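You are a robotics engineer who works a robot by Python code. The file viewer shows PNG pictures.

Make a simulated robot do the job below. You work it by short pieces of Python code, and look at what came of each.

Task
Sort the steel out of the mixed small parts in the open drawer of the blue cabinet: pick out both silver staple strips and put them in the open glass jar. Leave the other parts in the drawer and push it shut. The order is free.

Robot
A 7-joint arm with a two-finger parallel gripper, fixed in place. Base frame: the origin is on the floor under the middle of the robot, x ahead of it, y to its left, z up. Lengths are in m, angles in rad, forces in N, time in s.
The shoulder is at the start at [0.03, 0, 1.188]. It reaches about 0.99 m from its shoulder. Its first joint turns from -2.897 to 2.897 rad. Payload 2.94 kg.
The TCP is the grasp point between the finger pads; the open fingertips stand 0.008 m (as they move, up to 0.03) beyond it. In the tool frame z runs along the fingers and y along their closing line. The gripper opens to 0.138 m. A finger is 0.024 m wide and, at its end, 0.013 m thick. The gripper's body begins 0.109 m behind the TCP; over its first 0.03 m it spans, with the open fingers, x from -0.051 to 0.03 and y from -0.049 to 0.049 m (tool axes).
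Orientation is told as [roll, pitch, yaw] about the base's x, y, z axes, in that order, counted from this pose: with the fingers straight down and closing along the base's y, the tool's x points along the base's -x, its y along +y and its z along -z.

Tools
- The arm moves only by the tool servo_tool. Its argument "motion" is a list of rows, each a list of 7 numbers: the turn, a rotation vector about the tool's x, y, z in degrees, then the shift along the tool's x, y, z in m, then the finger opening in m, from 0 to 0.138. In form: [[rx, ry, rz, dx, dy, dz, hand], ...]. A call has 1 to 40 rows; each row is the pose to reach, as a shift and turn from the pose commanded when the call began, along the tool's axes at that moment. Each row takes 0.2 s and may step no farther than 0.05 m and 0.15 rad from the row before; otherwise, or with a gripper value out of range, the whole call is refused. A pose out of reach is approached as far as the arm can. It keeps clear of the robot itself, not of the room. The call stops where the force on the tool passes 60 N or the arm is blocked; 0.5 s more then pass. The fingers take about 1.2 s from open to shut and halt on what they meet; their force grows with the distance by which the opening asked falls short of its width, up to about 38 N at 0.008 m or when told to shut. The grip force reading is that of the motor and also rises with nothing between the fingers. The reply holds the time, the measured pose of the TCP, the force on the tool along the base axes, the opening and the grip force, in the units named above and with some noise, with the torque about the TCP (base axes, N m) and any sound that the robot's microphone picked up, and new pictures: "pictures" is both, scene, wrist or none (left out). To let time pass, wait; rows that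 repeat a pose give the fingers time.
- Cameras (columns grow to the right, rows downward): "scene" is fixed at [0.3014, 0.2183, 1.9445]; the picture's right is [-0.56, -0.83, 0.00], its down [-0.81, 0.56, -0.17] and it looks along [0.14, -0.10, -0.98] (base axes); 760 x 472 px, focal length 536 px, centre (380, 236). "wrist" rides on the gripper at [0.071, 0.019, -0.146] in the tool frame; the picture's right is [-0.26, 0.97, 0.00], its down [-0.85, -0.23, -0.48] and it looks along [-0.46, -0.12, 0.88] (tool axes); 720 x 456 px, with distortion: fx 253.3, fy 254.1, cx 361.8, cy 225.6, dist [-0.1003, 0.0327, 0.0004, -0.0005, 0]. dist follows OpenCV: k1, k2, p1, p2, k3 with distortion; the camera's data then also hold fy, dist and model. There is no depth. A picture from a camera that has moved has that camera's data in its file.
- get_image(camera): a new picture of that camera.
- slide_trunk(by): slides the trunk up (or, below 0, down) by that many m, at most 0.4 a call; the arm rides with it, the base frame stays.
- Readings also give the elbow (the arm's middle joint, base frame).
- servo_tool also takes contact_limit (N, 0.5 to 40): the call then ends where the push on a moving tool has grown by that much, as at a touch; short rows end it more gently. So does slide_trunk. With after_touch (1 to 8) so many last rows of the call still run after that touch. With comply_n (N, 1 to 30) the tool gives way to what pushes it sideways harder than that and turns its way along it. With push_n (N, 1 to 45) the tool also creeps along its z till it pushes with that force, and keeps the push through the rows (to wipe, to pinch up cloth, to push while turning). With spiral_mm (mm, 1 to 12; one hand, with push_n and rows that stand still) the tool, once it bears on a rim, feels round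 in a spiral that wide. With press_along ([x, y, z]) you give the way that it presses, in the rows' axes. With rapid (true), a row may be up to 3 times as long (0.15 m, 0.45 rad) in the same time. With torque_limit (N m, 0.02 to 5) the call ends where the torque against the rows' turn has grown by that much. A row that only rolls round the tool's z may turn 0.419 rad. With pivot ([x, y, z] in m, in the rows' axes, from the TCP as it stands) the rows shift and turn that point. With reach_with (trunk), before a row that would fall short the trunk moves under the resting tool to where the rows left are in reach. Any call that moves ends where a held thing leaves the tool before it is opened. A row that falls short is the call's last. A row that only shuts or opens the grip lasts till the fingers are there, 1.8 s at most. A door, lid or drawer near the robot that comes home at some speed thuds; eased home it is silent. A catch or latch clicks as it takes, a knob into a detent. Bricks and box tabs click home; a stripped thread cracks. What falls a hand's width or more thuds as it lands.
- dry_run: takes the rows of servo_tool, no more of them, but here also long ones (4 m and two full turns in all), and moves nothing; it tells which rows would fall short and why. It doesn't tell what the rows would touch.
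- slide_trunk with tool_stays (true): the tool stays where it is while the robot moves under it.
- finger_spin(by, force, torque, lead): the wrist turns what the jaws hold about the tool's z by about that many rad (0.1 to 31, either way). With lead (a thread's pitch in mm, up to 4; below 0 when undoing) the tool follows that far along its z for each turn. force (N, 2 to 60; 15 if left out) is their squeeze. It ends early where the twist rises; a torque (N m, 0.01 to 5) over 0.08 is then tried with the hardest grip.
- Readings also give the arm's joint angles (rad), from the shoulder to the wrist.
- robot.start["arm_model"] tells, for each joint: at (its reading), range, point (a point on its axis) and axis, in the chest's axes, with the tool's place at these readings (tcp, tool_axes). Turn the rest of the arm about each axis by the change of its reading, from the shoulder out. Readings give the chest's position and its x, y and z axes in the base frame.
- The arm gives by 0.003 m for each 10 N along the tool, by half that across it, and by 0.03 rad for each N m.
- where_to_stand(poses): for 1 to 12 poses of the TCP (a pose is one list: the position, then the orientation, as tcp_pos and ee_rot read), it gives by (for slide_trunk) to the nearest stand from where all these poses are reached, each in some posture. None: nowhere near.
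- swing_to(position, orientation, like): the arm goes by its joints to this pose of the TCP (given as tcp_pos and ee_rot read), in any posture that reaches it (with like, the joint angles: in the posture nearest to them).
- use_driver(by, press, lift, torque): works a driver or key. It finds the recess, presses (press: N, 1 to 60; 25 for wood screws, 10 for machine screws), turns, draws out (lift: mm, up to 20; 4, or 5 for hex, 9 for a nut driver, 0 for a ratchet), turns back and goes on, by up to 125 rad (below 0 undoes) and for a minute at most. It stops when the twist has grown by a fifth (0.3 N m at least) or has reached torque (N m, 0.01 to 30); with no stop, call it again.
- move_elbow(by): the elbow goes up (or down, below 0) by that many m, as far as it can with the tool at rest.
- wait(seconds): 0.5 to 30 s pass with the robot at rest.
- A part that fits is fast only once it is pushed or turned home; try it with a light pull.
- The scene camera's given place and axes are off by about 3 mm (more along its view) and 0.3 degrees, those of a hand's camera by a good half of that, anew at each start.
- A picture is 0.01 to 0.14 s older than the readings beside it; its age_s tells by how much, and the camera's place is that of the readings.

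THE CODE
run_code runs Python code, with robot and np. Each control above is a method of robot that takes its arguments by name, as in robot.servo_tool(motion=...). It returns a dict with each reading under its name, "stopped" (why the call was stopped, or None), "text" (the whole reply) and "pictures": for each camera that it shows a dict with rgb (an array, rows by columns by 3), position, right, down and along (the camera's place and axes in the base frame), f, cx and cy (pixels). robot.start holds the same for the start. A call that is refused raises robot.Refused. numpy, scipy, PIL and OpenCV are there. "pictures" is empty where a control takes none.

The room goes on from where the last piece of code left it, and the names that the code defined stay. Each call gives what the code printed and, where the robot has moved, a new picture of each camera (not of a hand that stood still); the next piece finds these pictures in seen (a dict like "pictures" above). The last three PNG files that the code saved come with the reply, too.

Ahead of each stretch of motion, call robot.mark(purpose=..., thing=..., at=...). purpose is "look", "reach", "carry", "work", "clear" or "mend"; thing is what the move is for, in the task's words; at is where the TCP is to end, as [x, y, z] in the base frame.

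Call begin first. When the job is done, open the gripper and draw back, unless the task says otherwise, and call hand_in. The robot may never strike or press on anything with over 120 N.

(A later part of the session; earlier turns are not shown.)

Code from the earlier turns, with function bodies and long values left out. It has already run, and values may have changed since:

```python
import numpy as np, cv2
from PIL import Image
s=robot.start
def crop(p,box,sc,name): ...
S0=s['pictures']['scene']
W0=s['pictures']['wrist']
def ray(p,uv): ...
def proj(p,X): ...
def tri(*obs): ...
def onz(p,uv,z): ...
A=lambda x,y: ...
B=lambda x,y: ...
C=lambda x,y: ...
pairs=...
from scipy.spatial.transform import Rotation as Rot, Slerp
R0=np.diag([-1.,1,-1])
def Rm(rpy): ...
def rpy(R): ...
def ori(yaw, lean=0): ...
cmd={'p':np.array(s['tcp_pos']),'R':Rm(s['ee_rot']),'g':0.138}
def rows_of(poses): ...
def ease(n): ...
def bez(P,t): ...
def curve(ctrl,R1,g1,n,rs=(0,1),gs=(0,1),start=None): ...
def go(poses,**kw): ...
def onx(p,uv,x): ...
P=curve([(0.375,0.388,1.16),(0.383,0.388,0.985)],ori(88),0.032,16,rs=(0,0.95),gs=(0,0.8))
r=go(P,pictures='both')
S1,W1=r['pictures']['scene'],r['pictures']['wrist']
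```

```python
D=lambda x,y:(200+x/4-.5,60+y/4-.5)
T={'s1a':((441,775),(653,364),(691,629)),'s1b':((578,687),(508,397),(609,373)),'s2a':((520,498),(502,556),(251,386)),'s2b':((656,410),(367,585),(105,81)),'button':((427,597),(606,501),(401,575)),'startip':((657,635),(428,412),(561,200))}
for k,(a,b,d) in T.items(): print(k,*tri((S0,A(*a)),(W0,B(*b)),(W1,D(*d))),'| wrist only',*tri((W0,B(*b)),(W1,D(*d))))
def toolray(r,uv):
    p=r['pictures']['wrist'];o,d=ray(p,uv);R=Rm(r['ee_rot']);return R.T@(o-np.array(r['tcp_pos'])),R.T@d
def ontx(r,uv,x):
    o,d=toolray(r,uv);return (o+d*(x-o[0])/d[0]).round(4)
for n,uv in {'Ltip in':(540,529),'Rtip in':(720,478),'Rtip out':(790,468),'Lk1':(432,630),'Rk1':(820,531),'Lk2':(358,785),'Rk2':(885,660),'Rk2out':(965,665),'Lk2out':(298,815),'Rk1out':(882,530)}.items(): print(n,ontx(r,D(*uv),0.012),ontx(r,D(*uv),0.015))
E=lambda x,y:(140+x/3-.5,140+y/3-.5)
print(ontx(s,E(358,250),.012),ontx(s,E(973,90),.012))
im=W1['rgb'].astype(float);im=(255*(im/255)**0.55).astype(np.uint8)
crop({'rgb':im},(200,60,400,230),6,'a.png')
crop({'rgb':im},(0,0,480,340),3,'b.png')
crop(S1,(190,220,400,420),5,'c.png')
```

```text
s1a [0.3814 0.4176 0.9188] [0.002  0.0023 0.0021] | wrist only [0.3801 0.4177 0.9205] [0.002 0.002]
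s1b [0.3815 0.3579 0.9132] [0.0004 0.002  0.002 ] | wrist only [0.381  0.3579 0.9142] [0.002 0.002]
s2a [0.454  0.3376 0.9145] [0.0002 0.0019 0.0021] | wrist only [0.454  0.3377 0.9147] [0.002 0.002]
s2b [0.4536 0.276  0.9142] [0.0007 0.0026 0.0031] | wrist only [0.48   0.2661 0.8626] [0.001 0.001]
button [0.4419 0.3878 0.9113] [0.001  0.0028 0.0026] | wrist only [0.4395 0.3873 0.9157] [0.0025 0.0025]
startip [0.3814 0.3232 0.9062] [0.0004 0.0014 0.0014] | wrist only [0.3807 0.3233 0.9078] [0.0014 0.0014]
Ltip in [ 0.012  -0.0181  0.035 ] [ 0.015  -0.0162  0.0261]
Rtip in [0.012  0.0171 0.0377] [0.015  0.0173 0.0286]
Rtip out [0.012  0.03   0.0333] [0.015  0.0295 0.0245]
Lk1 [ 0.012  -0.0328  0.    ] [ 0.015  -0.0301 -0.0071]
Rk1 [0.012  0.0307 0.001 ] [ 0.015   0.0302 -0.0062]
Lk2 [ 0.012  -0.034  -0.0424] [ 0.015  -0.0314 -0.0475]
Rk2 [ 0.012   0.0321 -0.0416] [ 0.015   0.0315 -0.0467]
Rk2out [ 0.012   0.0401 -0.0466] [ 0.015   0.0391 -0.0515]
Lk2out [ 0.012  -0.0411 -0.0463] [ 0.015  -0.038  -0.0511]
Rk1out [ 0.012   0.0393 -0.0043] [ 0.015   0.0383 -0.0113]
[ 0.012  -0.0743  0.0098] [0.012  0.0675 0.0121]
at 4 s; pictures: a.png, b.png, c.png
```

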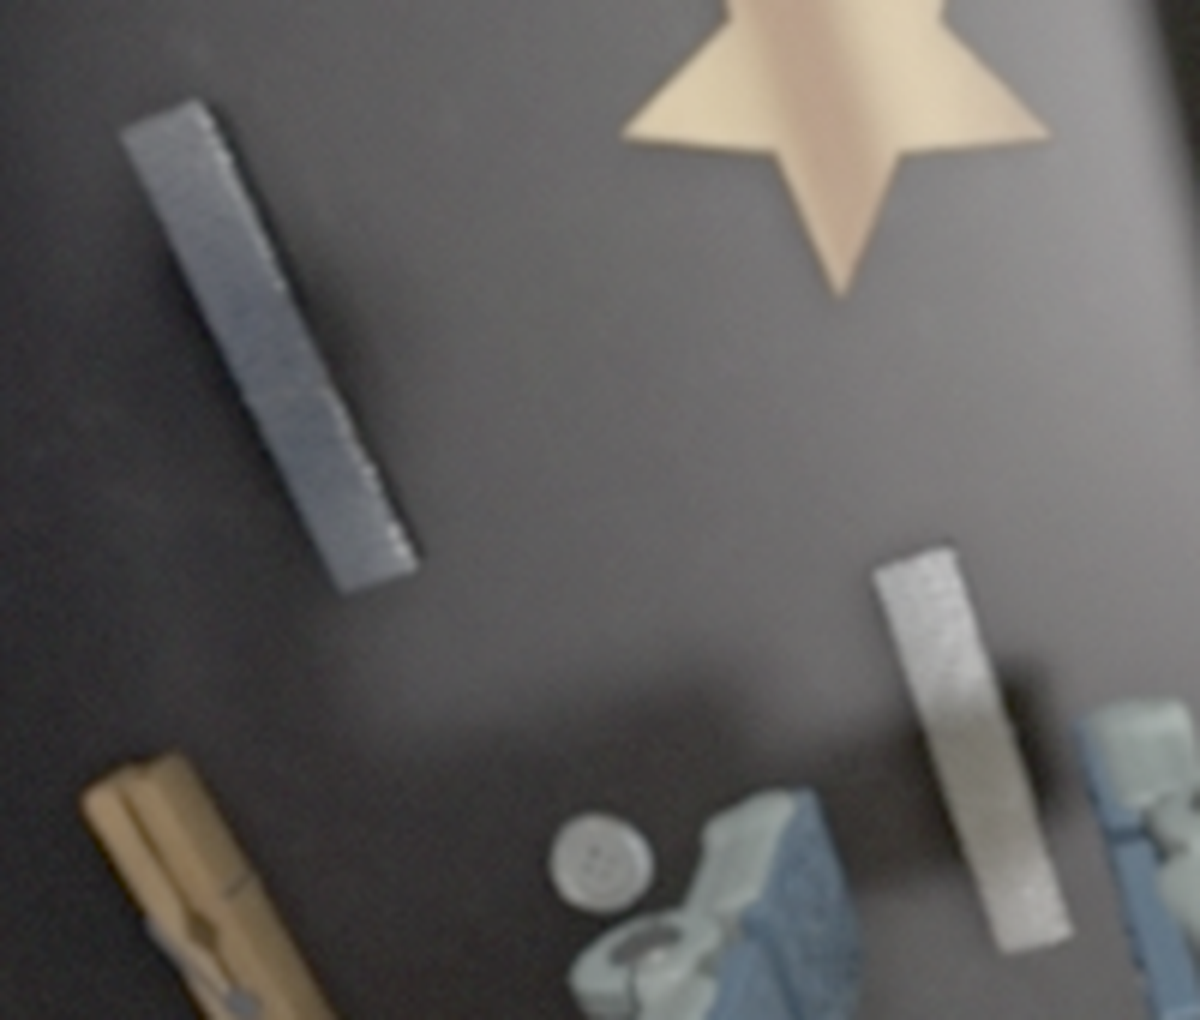

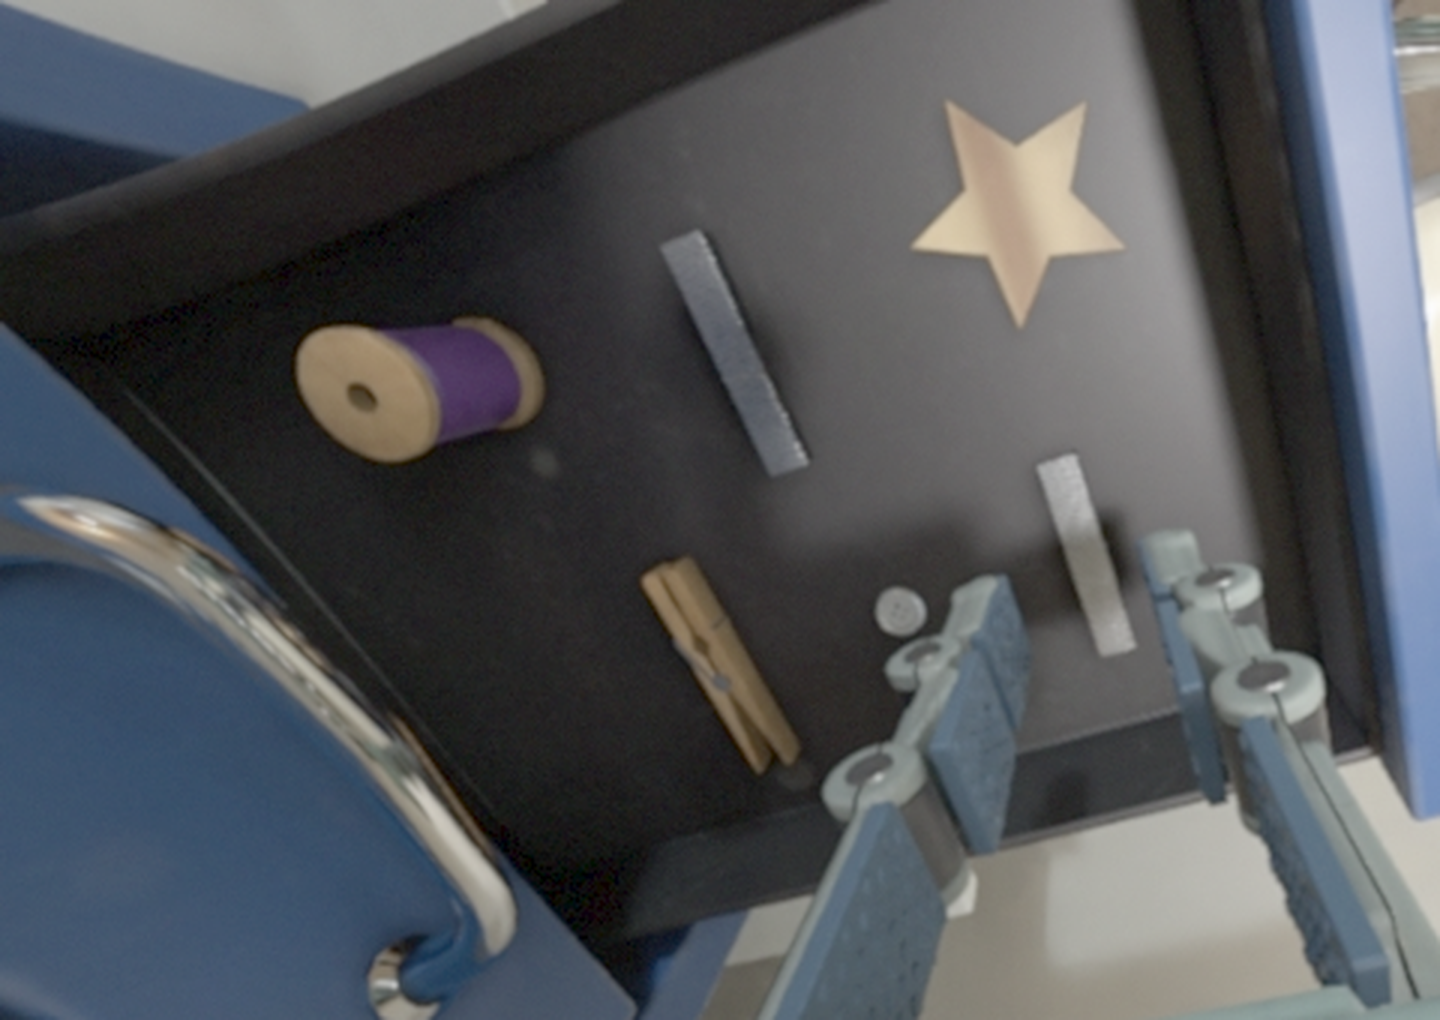

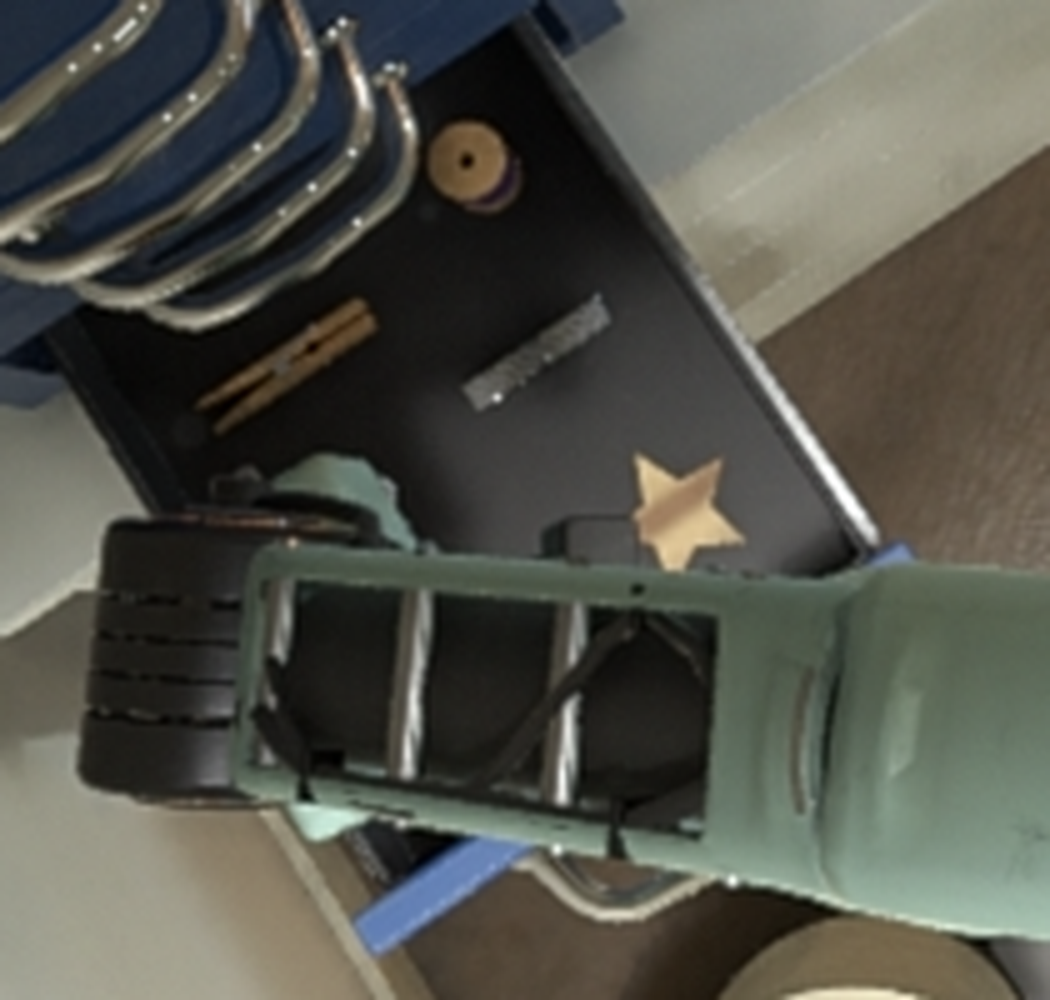

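```python
from scipy.optimize import least_squares
F=lambda x,y:(200+x/6-.5,60+y/6-.5)
G=lambda x,y:(x/3-.5,y/3-.5)
r1=r
views={'S':(S0,None),'W0':(W0,Rm(s['ee_rot'])),'W1':(W1,Rm(r1['ee_rot']))}
obs={k:{'S':A(*a),'W0':B(*b)} for k,(a,b) in pairs.items() if k not in('strip1','strip2','star','pegend')}
obs['s1a']['W1']=F(1037,944);obs['s1b']['W1']=F(913,559);obs['s2a']['W1']=F(378,580);obs['s2b']['W1']=F(157,118);obs['button']['W1']=F(601,862)
obs['spooltop']['W1']=G(361,397)
obs['st1']={'S':A(657,635),'W0':B(428,412),'W1':G(1021,329)}
obs['st2']={'S':A(686,552),'W0':B(379,471),'W1':G(910,248)}
obs['st3']={'S':A(775,556),'W0':B(303,445),'W1':G(946,98)}
obs['st4']={'S':A(797,641),'W0':B(305,366),'W1':G(1087,101)}
obs['st5']={'S':A(724,690),'W0':B(385,351),'W1':G(1127,248)}
obs['frontTLin']['W1']=D(1092,853);obs['frontTL']['W1']=D(1158,838)
def corr(p,Rt,x):
    q=dict(p)
    if Rt is None: dp,w=x[0:3],x[3:6]
    else: dp,w=Rt@x[6:9],Rt@x[9:12]
    Q=Rot.from_rotvec(w).as_matrix()
    q['position']=p['position']+dp
    for k in('right','down','along'): q[k]=Q@p[k]
    return q
tips=[('W0',s,(0.012,-0.069,0.008),E(358,250)),('W0',s,(0.012,0.069,0.008),E(973,90)),('W1',r1,(0.012,-0.016,0.0297),D(540,529)),('W1',r1,(0.012,0.016,0.0297),D(720,478))]
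def BA():
    keys=list(obs)
    X0=np.concatenate([np.zeros(12)]+[tri(*[(views[v][0],uv) for v,uv in obs[k].items()])[0] for k in keys])
    sig=np.array([.003,.003,.005]+[.005]*3+[.0017]*3+[.003]*3)
    def res(x):
        cs={v:corr(p,R,x) for v,(p,R) in views.items()};o=[x[:12]/sig]
        for i,k in enumerate(keys):
            for v,uv in obs[k].items(): o.append((proj(cs[v],x[12+3*i:15+3*i])-uv)/0.5)
        for v,rr,t,uv in tips: o.append((proj(cs[v],np.array(rr['tcp_pos'])+Rm(rr['ee_rot'])@t)-uv)/1.2)
        return np.concatenate(o)
    so=least_squares(res,X0,loss='soft_l1',x_scale=0.001)
    cov=np.linalg.inv(so.jac.T@so.jac);sd=np.sqrt(np.diag(cov))
    print('cost',so.cost,so.x[:12].round(4))
    pts={k:so.x[12+3*i:15+3*i] for i,k in enumerate(keys)}
    for i,k in enumerate(keys): print(k,pts[k].round(4),sd[12+3*i:15+3*i].round(4))
    return so.x[:12],pts
xc,pts=BA()
```

```text
cost 16.317734143125058 [-0.0001  0.0021 -0.0024  0.0012  0.0013  0.0036 -0.0006  0.0009 -0.0002
 -0.004  -0.0042  0.0009]
button [0.4394 0.3892 0.9181] [0.0013 0.0011 0.0034]
s1a [0.3797 0.4188 0.925 ] [0.0007 0.001  0.0026]
s1b [0.3797 0.3595 0.9219] [0.0008 0.0008 0.0035]
s2a [0.4504 0.3396 0.9228] [0.0016 0.0008 0.0037]
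s2b [0.45   0.2797 0.9245] [0.0015 0.0009 0.0036]
spooltop [0.5192 0.2898 0.9602] [0.0017 0.0009 0.0023]
frontTL [0.2996 0.4635 0.9772] [0.0007 0.0009 0.0017]
frontTR [0.2999 0.2352 0.9718] [0.0011 0.0012 0.004 ]
frontTLin [0.3128 0.4631 0.9771] [0.0007 0.0009 0.0017]
frontTRin [0.3128 0.2346 0.9764] [0.001  0.0011 0.0037]
cab_botR [0.5502 0.2116 0.8822] [0.0022 0.0014 0.0048]
tablecorner [0.4844 0.5502 0.8734] [0.0021 0.0021 0.0053]
hnd2R [0.5448 0.293  1.0231] [0.002  0.0013 0.0033]
hnd3R [0.5477 0.2934 1.0953] [0.0019 0.0011 0.0027]
st1 [0.3785 0.3255 0.9185] [0.0008 0.0006 0.0039]
st2 [0.3982 0.2993 0.9202] [0.001  0.0007 0.0041]
st3 [0.3785 0.2725 0.9194] [0.0008 0.0009 0.0034]
st4 [0.3474 0.2823 0.9158] [0.0007 0.0008 0.0033]
st5 [0.3474 0.3154 0.9207] [0.0007 0.0006 0.0031]
at 4 s; pictures: none, as the robot has not moved
```

```python
robot.mark(purpose='reach',thing='silver staple strip (near one)',at=[0.3805,0.3885,0.946])
P=curve([(0.3805,0.3885,0.968),(0.3805,0.3885,0.956)],ori(89.5),0.032,5)
P+=[((0.3805,0.3885,z),ori(89.5),0.032) for z in np.arange(0.9545,0.928,-0.0015)]
r=go(P,contact_limit=2.5,pictures='wrist')
r2=r;W2=r['pictures']['wrist']
crop(W2,(280,140,460,300),6,'a.png')
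```

```text
time: 7.1
tcp_pos: [0.3806, 0.3881, 0.9449]
ee_rot: [0.002, -0.004, 1.564]
force: [-0.2, 0.5, 0.5]
wrist_torque: [0.05, 0.01, 0.03]
finger_gap: 0.032
gripper_force: 0.2
joint angles: [-0.754, 0.688, 0.108, 1.686, -0.094, 0.771, -0.656]
elbow: [0.2134, 0.176, 1.4436]
joints allow a turn about the tool's z of: [4.538, -2.967]
trunk travel left (down, up): [-0.408, 0.046]
chest position: [0.0001, 0.0004, 1.1867]
chest axes: [[1.0, 0.0, 0.0], [0.0, 1.0, 0.0], [0.0, 0.0, 1.0]]
stopped in row 13: the force on the tool changed by as much as was asked; the commanded pose now lies on the row's line, as far along as the tool got
at 7 s; pictures: scene, wrist, a.png
```

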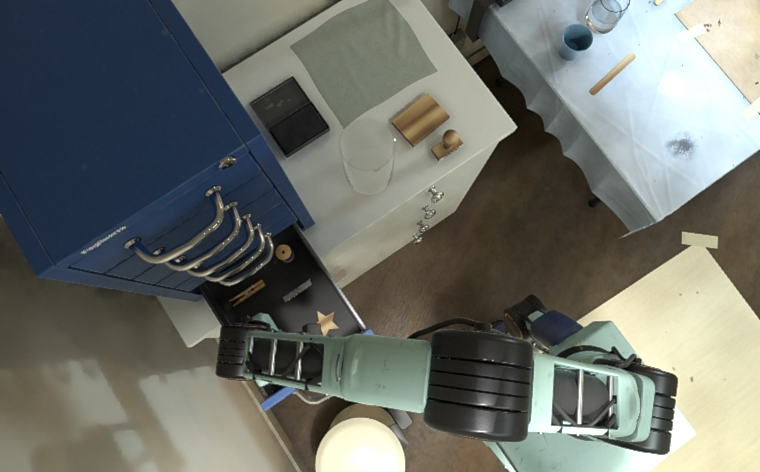

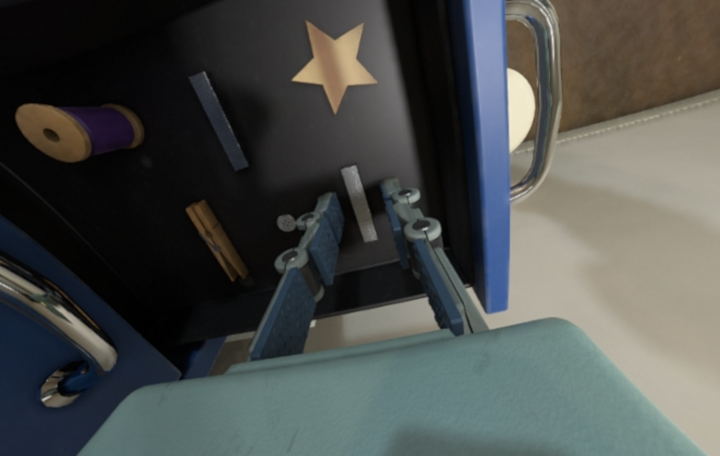

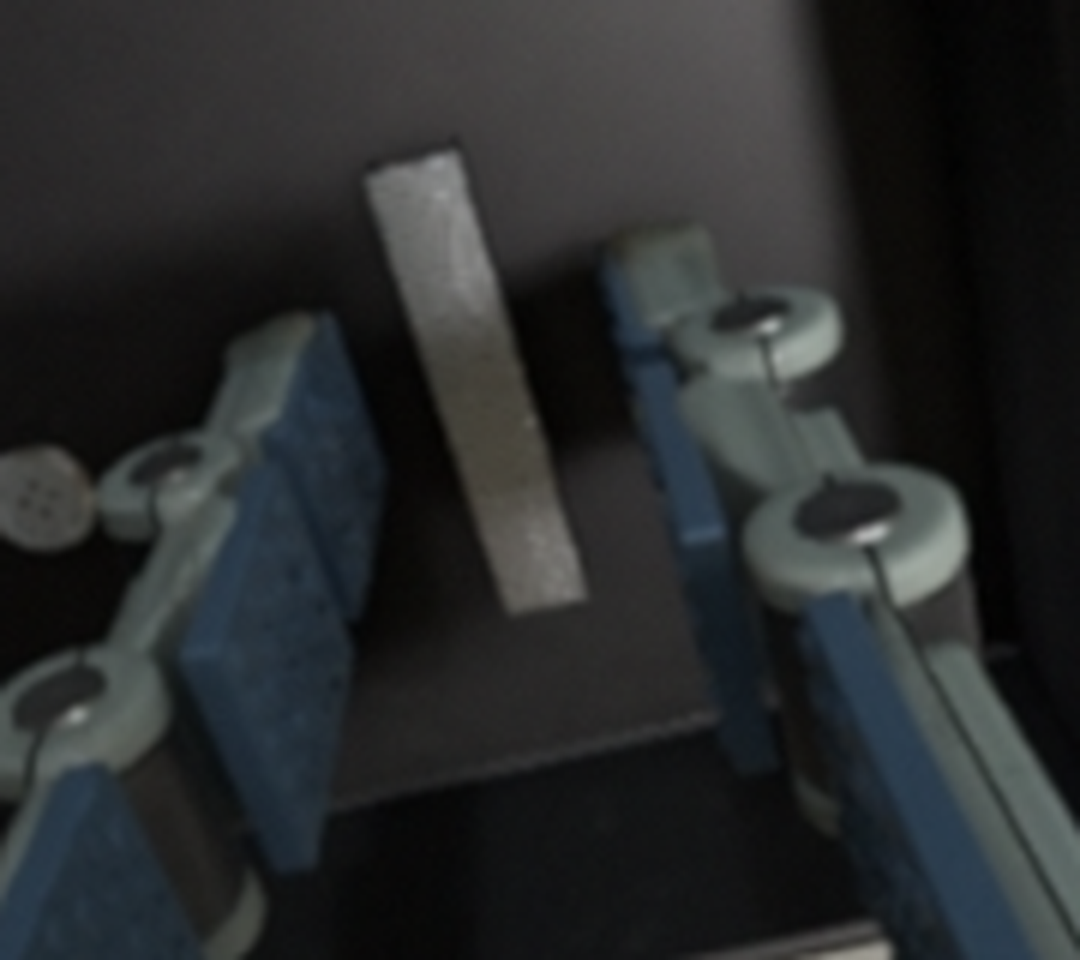

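```python
H=lambda x,y:(280+x/6-.5,140+y/6-.5)
Wc=corr(W2,Rm(r2['ee_rot']),xc)
for uv in [(365,178),(459,150),(510,616),(587,600)]: print(onz(Wc,H(*uv),0.921))
cmd.update(p=np.array([0.3805,0.3885,0.9449]),R=ori(89.5))
r=go([((0.3805,0.3885,0.9457),ori(89.5),0.024),((0.3805,0.3885,0.9457),ori(89.5),0.007)],pictures='wrist')
r3=r;W3=r['pictures']['wrist']
crop(W3,(280,140,460,300),6,'a.png')
```

```text
[0.386  0.3595 0.921 ]
[0.3748 0.3593 0.921 ]
[0.3857 0.4205 0.921 ]
[0.3753 0.4209 0.921 ]
time: 8.3
tcp_pos: [0.3795, 0.3875, 0.9474]
ee_rot: [0.002, -0.004, 1.564]
force: [-0.2, -1.0, -0.4]
wrist_torque: [0.0, -0.02, 0.04]
finger_gap: 0.011
gripper_force: 19.9
joint angles: [-0.754, 0.686, 0.11, 1.686, -0.094, 0.773, -0.656]
elbow: [0.2139, 0.1766, 1.4448]
joints allow a turn about the tool's z of: [4.538, -2.967]
trunk travel left (down, up): [-0.408, 0.046]
chest position: [0.0001, 0.0004, 1.1867]
chest axes: [[1.0, 0.0, 0.0], [0.0, 1.0, 0.0], [0.0, 0.0, 1.0]]
at 8 s; pictures: scene, wrist, a.png
```

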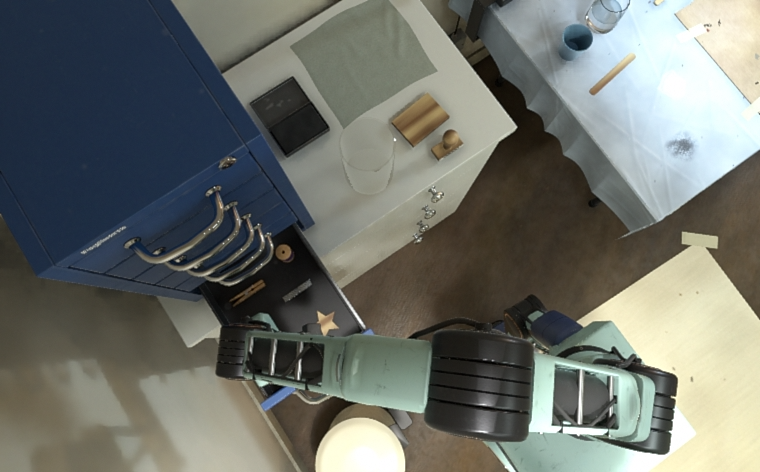

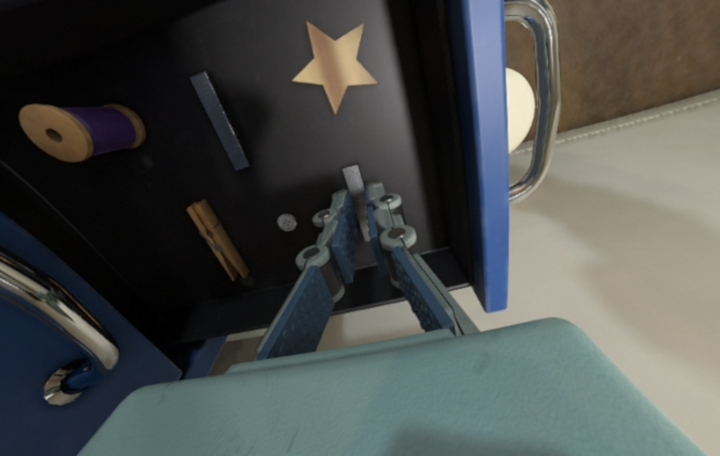

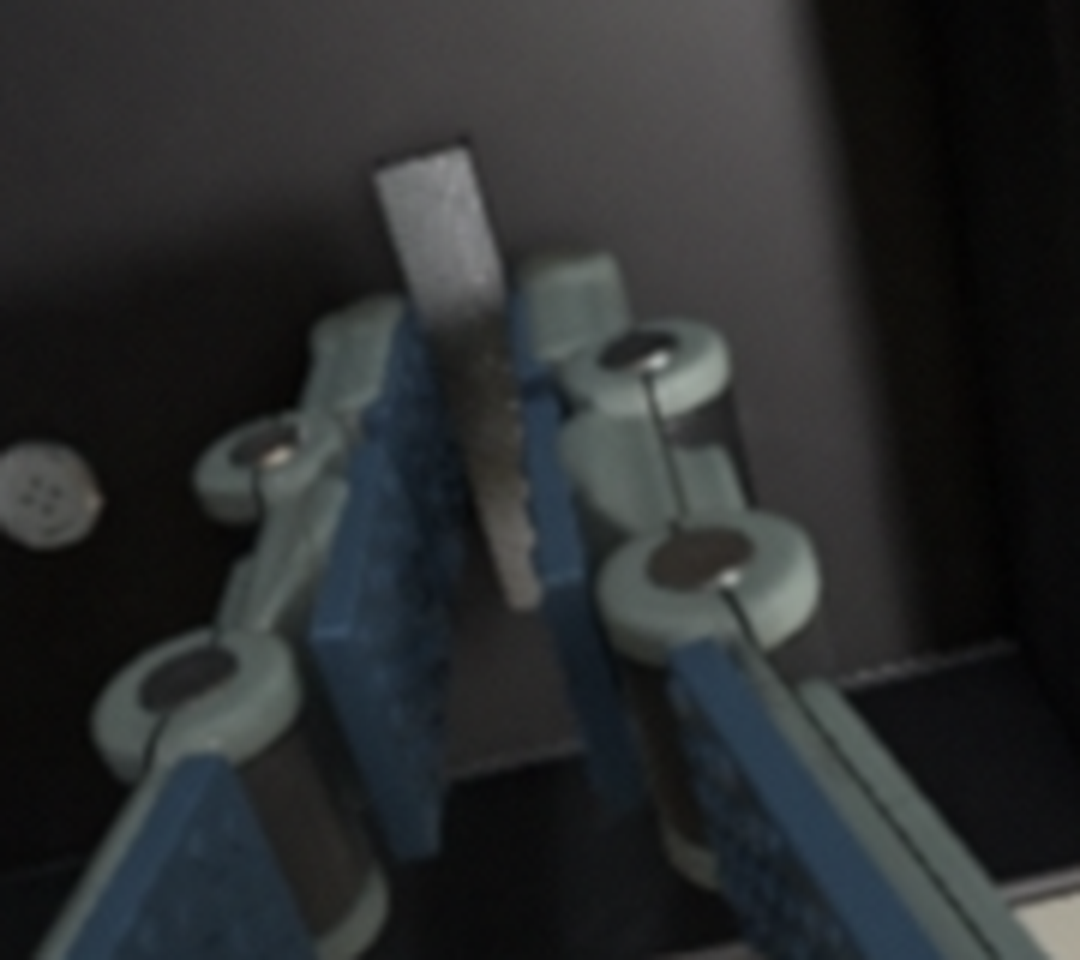

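```python
ims=[S0['rgb'],S1['rgb'],seen['scene']['rgb']]+[robot.get_image(camera='scene')['pictures']['scene']['rgb'] for _ in range(3)]
av=np.mean(ims,0)
Sc=corr(S0,None,xc);W0c=corr(W0,Rm(s['ee_rot']),xc)
def enh(a,box,sc,lo,hi):
    a=np.clip((np.asarray(a,float)[box[1]:box[3],box[0]:box[2]]-lo)/(hi-lo),0,1)*255
    return cv2.resize(a.astype(np.uint8),None,fx=sc,fy=sc,interpolation=cv2.INTER_CUBIC)
def circ(im,p,box,sc,c,rad,col=(255,0,0),n=36):
    for a in np.linspace(0,2*np.pi,n,endpoint=False):
        u=(proj(p,np.array(c)+rad*np.array([np.cos(a),np.sin(a),0]))+.5-box[:2])*sc
        cv2.circle(im,(int(u[0]),int(u[1])),2,col,-1)
b=onz(Sc,C(645,608),0.878);print(b)
for z in (1.02,1.03,1.04,1.05): print(onz(Sc,C(637,470),z))
bx=np.array((325,105,415,205));im=enh(av,bx,10,95,175)
circ(im,Sc,bx,10,b,0.047);circ(im,Sc,bx,10,(b[0],b[1],1.04),0.049);Image.fromarray(im).save('a.png')
bx=np.array((220,255,330,370));im=enh(W0['rgb'],bx,9,60,150)
circ(im,W0c,bx,9,b,0.047);circ(im,W0c,bx,9,(b[0],b[1],1.04),0.049);Image.fromarray(im).save('b.png')
for n,uv in {'Rk2out':(820,570),'Lk2out':(92,725),'Rk1out':(730,350)}.items(): print(n,ontx(r3,H(*uv),0.014))
for uv in [(478,332),(452,330),(258,358)]: print(ontx(r3,uv,0.012))
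```

```text
[0.5803 0.0603 0.878 ]
[0.5874 0.0554 1.02  ]
[0.5843 0.0571 1.03  ]
[0.5812 0.0589 1.04  ]
[0.5781 0.0607 1.05  ]
Rk2out [ 0.014   0.027  -0.0501]
Lk2out [ 0.014  -0.0292 -0.0485]
Rk1out [ 0.014   0.0263 -0.0084]
[ 0.012   0.0339 -0.1001]
[ 0.012   0.0277 -0.0979]
[ 0.012  -0.0309 -0.0963]
at 8 s; pictures: a.png, b.png
```

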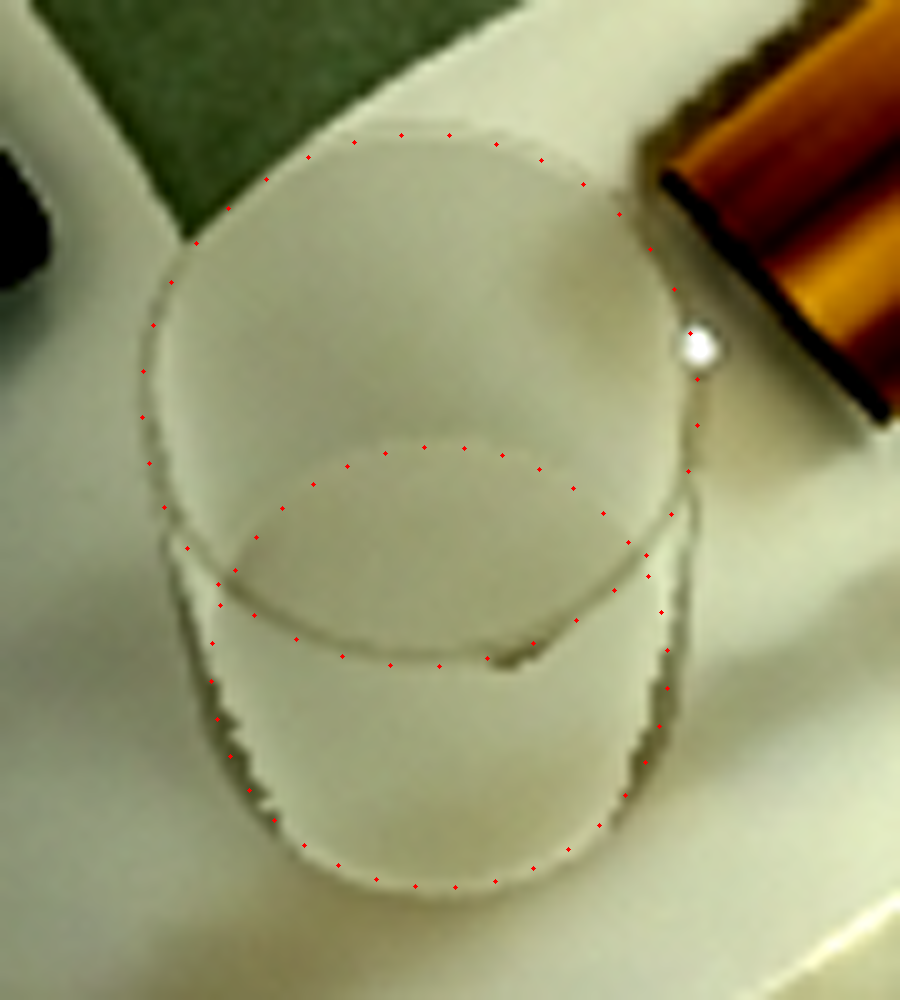

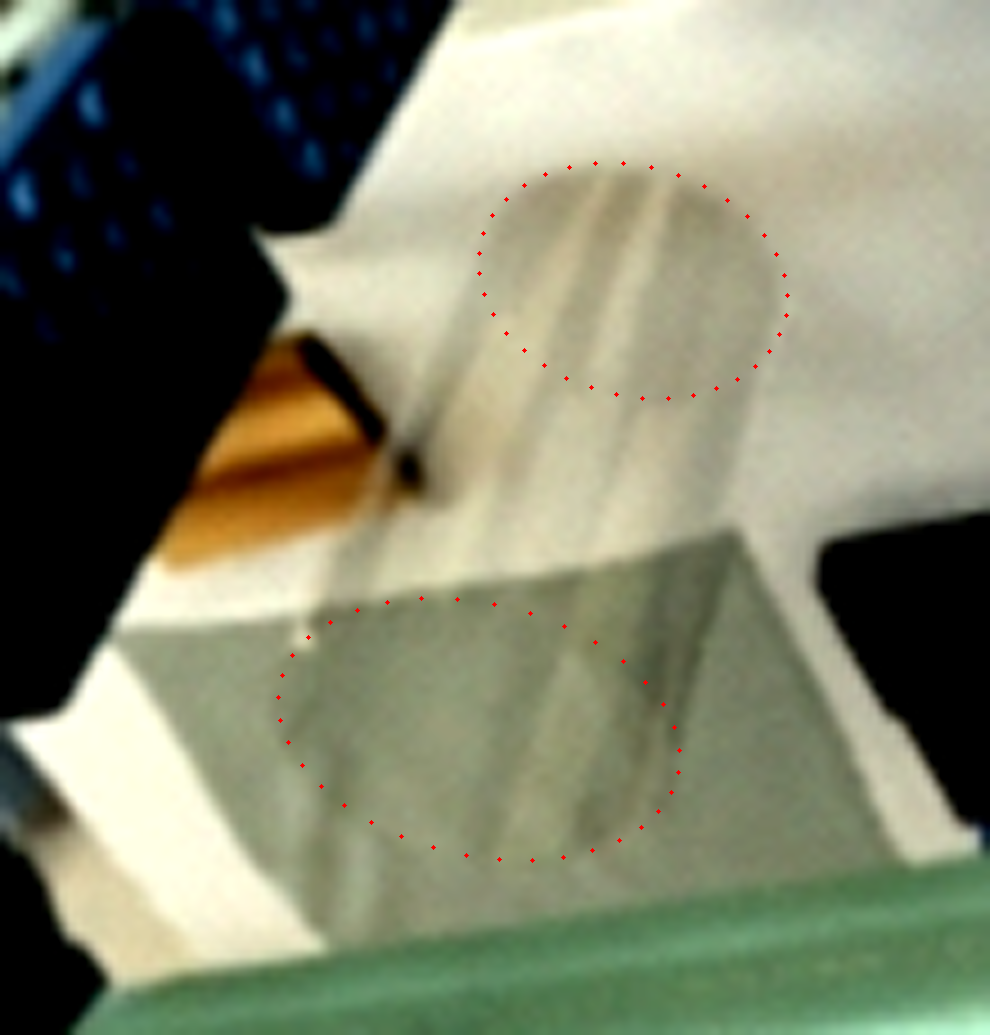

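```python
bx=np.array((215,255,345,375));im=enh(W0['rgb'],bx,8,50,160);Image.fromarray(im).save('a.png')
for z,c in ((1.04,(255,0,0)),(1.07,(0,0,255)),(1.10,(255,255,0))): circ(im,W0c,bx,8,onz(Sc,C(637,467),z),0.05*(1.944-z)/0.904,c)
Image.fromarray(im).save('b.png')
print('cloth corner',tri((Sc,C(516,395)),(W0c,(220+735/9-.5,255+525/9-.5))))
print('glint',tri((Sc,C(774,447)),(W0c,(220+302/9-.5,255+636/9-.5))))
```

```text
cloth corner (array([0.6859, 0.0521, 0.8779]), array([0.0017, 0.0017]))
glint (array([0.5692, 0.0062, 1.0087]), array([0.0013, 0.0013]))
at 8 s; pictures: a.png, b.png
```

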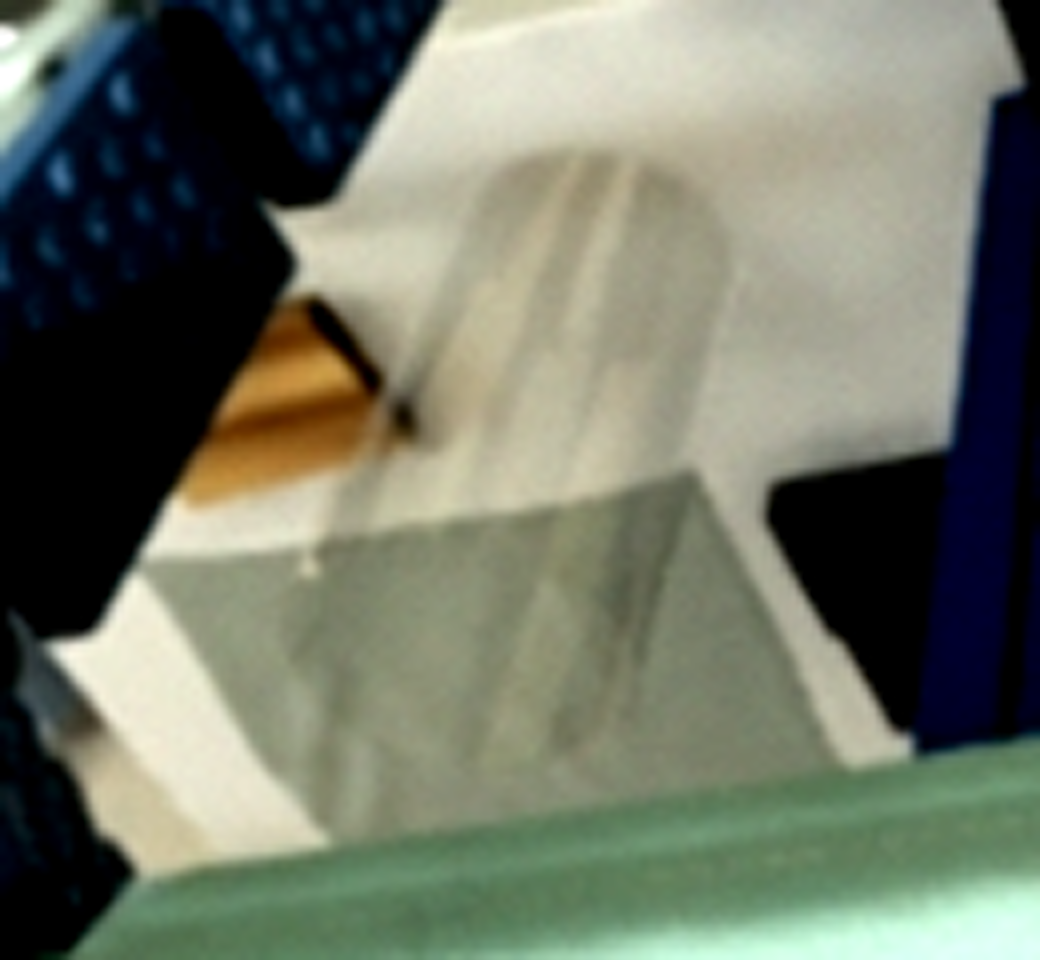

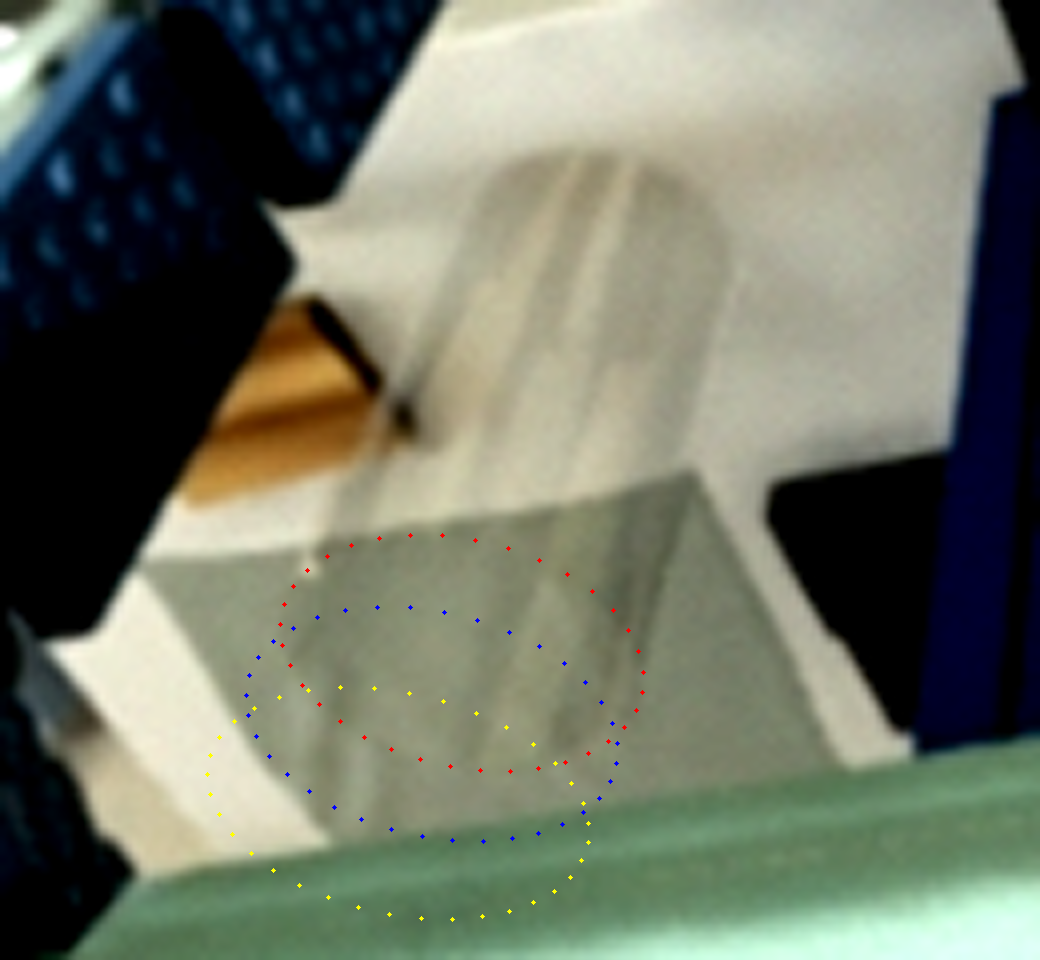

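```python
def clear(P):
    o=[]
    for p,R,g in P:
        dc=np.hypot(max(0.55-p[0],0),max(0.21-p[1],0));dh=np.hypot(max(0.497-p[0],0),max(0.285-p[1],0))
        o.append((*p,dc,dh,np.hypot(p[0]-.581,p[1]-.06)))
    print(np.round(o,3))
P=curve([(0.3805,0.3885,1.14),(0.37,0.10,1.15),(0.581,0.06,1.18),(0.581,0.06,1.10)],ori(89.5),0.007,22)
clear(P)
robot.mark(purpose='carry',thing='silver staple strip to the glass jar',at=[0.581,0.06,0.95])
r=go(P,pictures='both');r4=r;W4=r['pictures']['wrist'];W4c=corr(W4,Rm(r['ee_rot']),xc)
bx=np.array((260,90,460,310));im=enh(W4['rgb'],bx,5,30,200);Image.fromarray(im).save('a.png')
circ(im,W4c,bx,5,(0.581,0.06,1.042),0.05);circ(im,W4c,bx,5,(0.581,0.06,0.878),0.048,(0,0,255));Image.fromarray(im).save('b.png')
```

```text
[[0.38  0.388 0.961 0.17  0.117 0.384]
 [0.38  0.385 0.98  0.17  0.117 0.382]
 [0.381 0.378 1.002 0.169 0.116 0.376]
 [0.381 0.367 1.025 0.169 0.116 0.366]
 [0.382 0.35  1.047 0.168 0.115 0.352]
 [0.385 0.329 1.069 0.165 0.112 0.332]
 [0.39  0.302 1.088 0.16  0.107 0.308]
 [0.398 0.272 1.105 0.152 0.1   0.28 ]
 [0.409 0.241 1.119 0.141 0.099 0.25 ]
 [0.422 0.208 1.131 0.128 0.107 0.217]
 [0.439 0.178 1.139 0.115 0.122 0.184]
 [0.458 0.15  1.145 0.11  0.141 0.152]
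 [0.479 0.125 1.148 0.111 0.161 0.121]
 [0.5   0.105 1.148 0.116 0.18  0.093]
 [0.52  0.089 1.147 0.124 0.196 0.067]
 [0.539 0.078 1.143 0.133 0.207 0.046]
 [0.554 0.07  1.137 0.14  0.215 0.029]
 [0.566 0.065 1.13  0.145 0.22  0.016]
 [0.574 0.062 1.122 0.148 0.223 0.008]
 [0.578 0.061 1.114 0.149 0.224 0.003]
 [0.581 0.06  1.106 0.15  0.225 0.   ]
 [0.581 0.06  1.1   0.15  0.225 0.   ]]
time: 13.2
tcp_pos: [0.5809, 0.06, 1.1001]
ee_rot: [-0.001, -0.001, 1.563]
force: [0.0, -1.4, 0.7]
wrist_torque: [-0.02, -0.02, -0.02]
finger_gap: 0.011
gripper_force: 20.2
joint angles: [-0.148, 0.553, -0.059, 1.414, 0.035, 1.175, -1.48]
elbow: [0.246, 0.0299, 1.477]
joints allow a turn about the tool's z of: [5.061, -2.094]
trunk travel left (down, up): [-0.408, 0.046]
chest position: [-0.0, 0.0004, 1.1866]
chest axes: [[1.0, 0.0, 0.0001], [0.0, 1.0, 0.0], [-0.0001, 0.0, 1.0]]
at 13 s; pictures: scene, wrist, a.png, b.png
```

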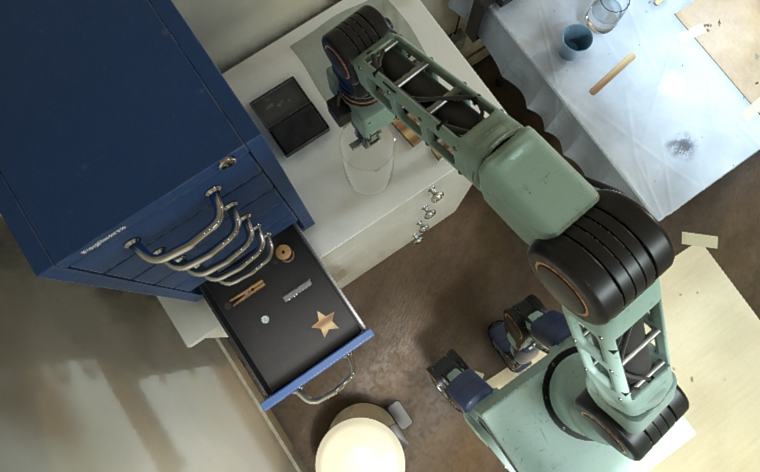

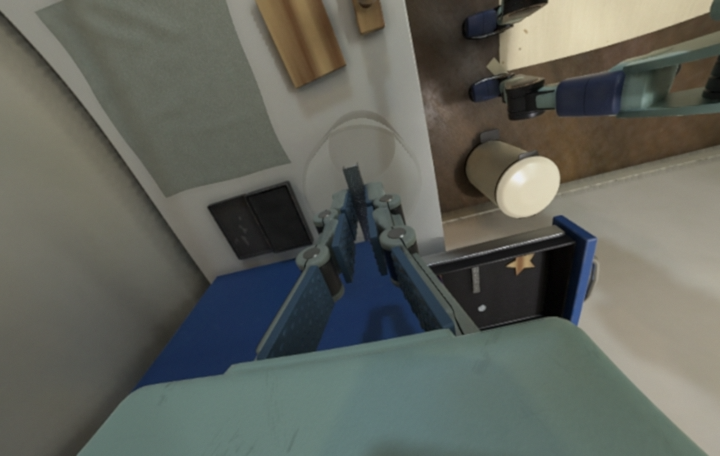

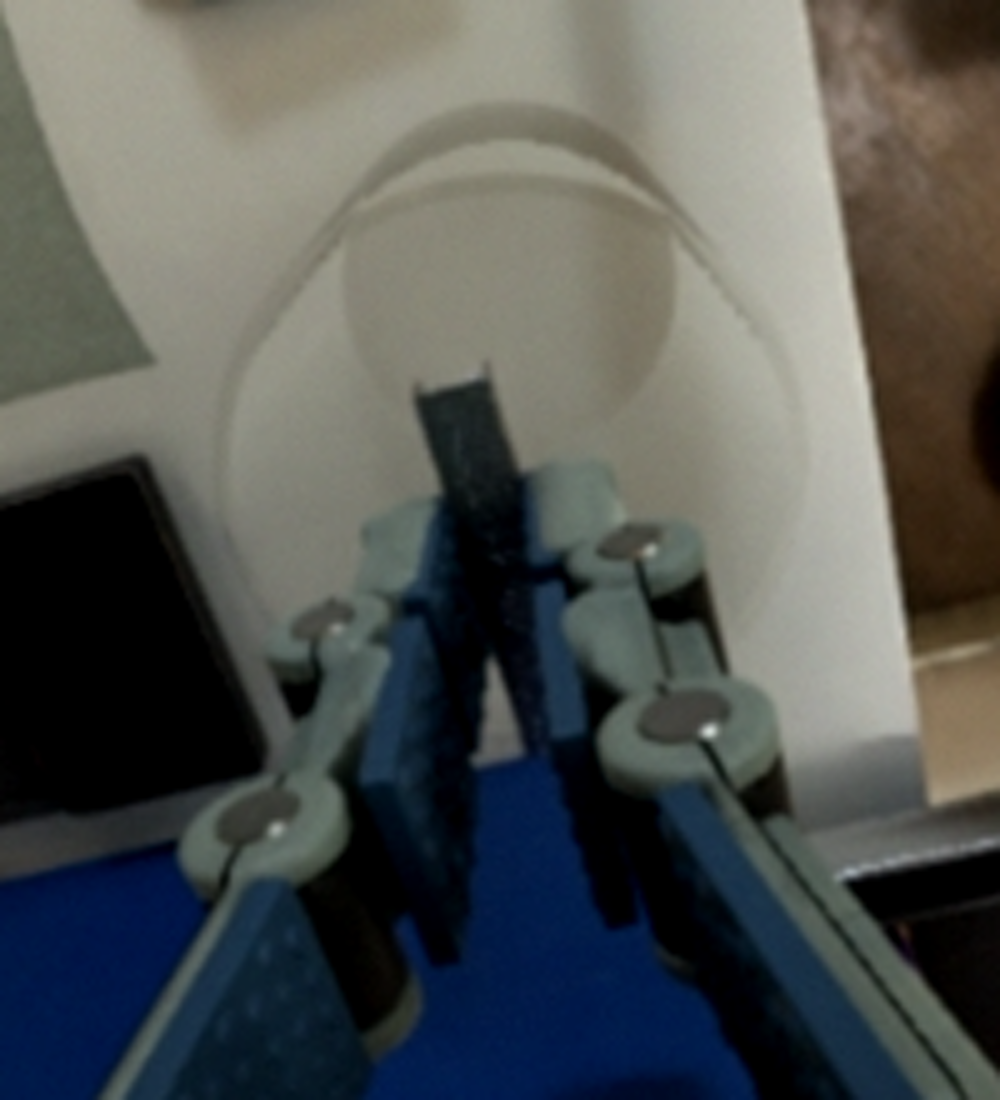

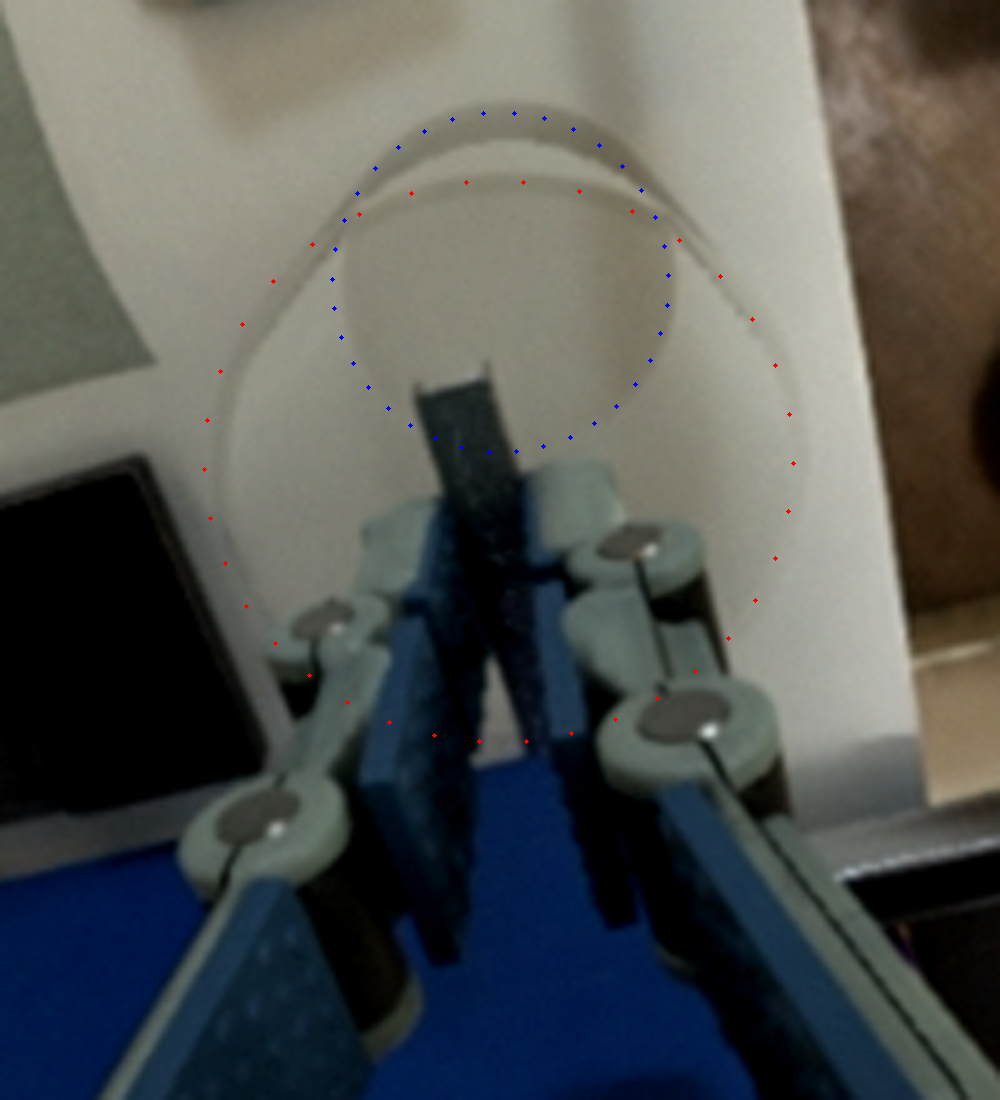

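```python
robot.mark(purpose='carry',thing='silver staple strip into the glass jar',at=[0.579,0.059,0.95])
P=curve([(0.579,0.059,1.06),(0.579,0.059,1.0),(0.579,0.059,0.95)],ori(89.5),0.007,11)
r=go(P,pictures='both');r5=r;W5=r['pictures']['wrist'];W5c=corr(W5,Rm(r['ee_rot']),xc)
bx=np.array((130,80,600,420));im=enh(W5['rgb'],bx,3,10,220)
circ(im,W5c,bx,3,(0.579,0.059,1.043),0.05);circ(im,W5c,bx,3,(0.579,0.059,0.878),0.048,(0,0,255));Image.fromarray(im).save('b.png')
```

```text
time: 15.7
tcp_pos: [0.5786, 0.059, 0.9507]
ee_rot: [-0.001, -0.001, 1.563]
force: [0.1, -0.2, 0.3]
wrist_torque: [-0.01, 0.0, 0.0]
finger_gap: 0.011
gripper_force: 20.7
joint angles: [-0.131, 0.74, -0.035, 1.56, 0.031, 0.841, -1.48]
elbow: [0.294, 0.0365, 1.4312]
joints allow a turn about the tool's z of: [5.236, -2.269]
trunk travel left (down, up): [-0.408, 0.046]
chest position: [0.0002, 0.0004, 1.1866]
chest axes: [[1.0, 0.0, -0.0001], [0.0, 1.0, 0.0], [0.0001, 0.0, 1.0]]
at 16 s; pictures: scene, wrist, b.png
```

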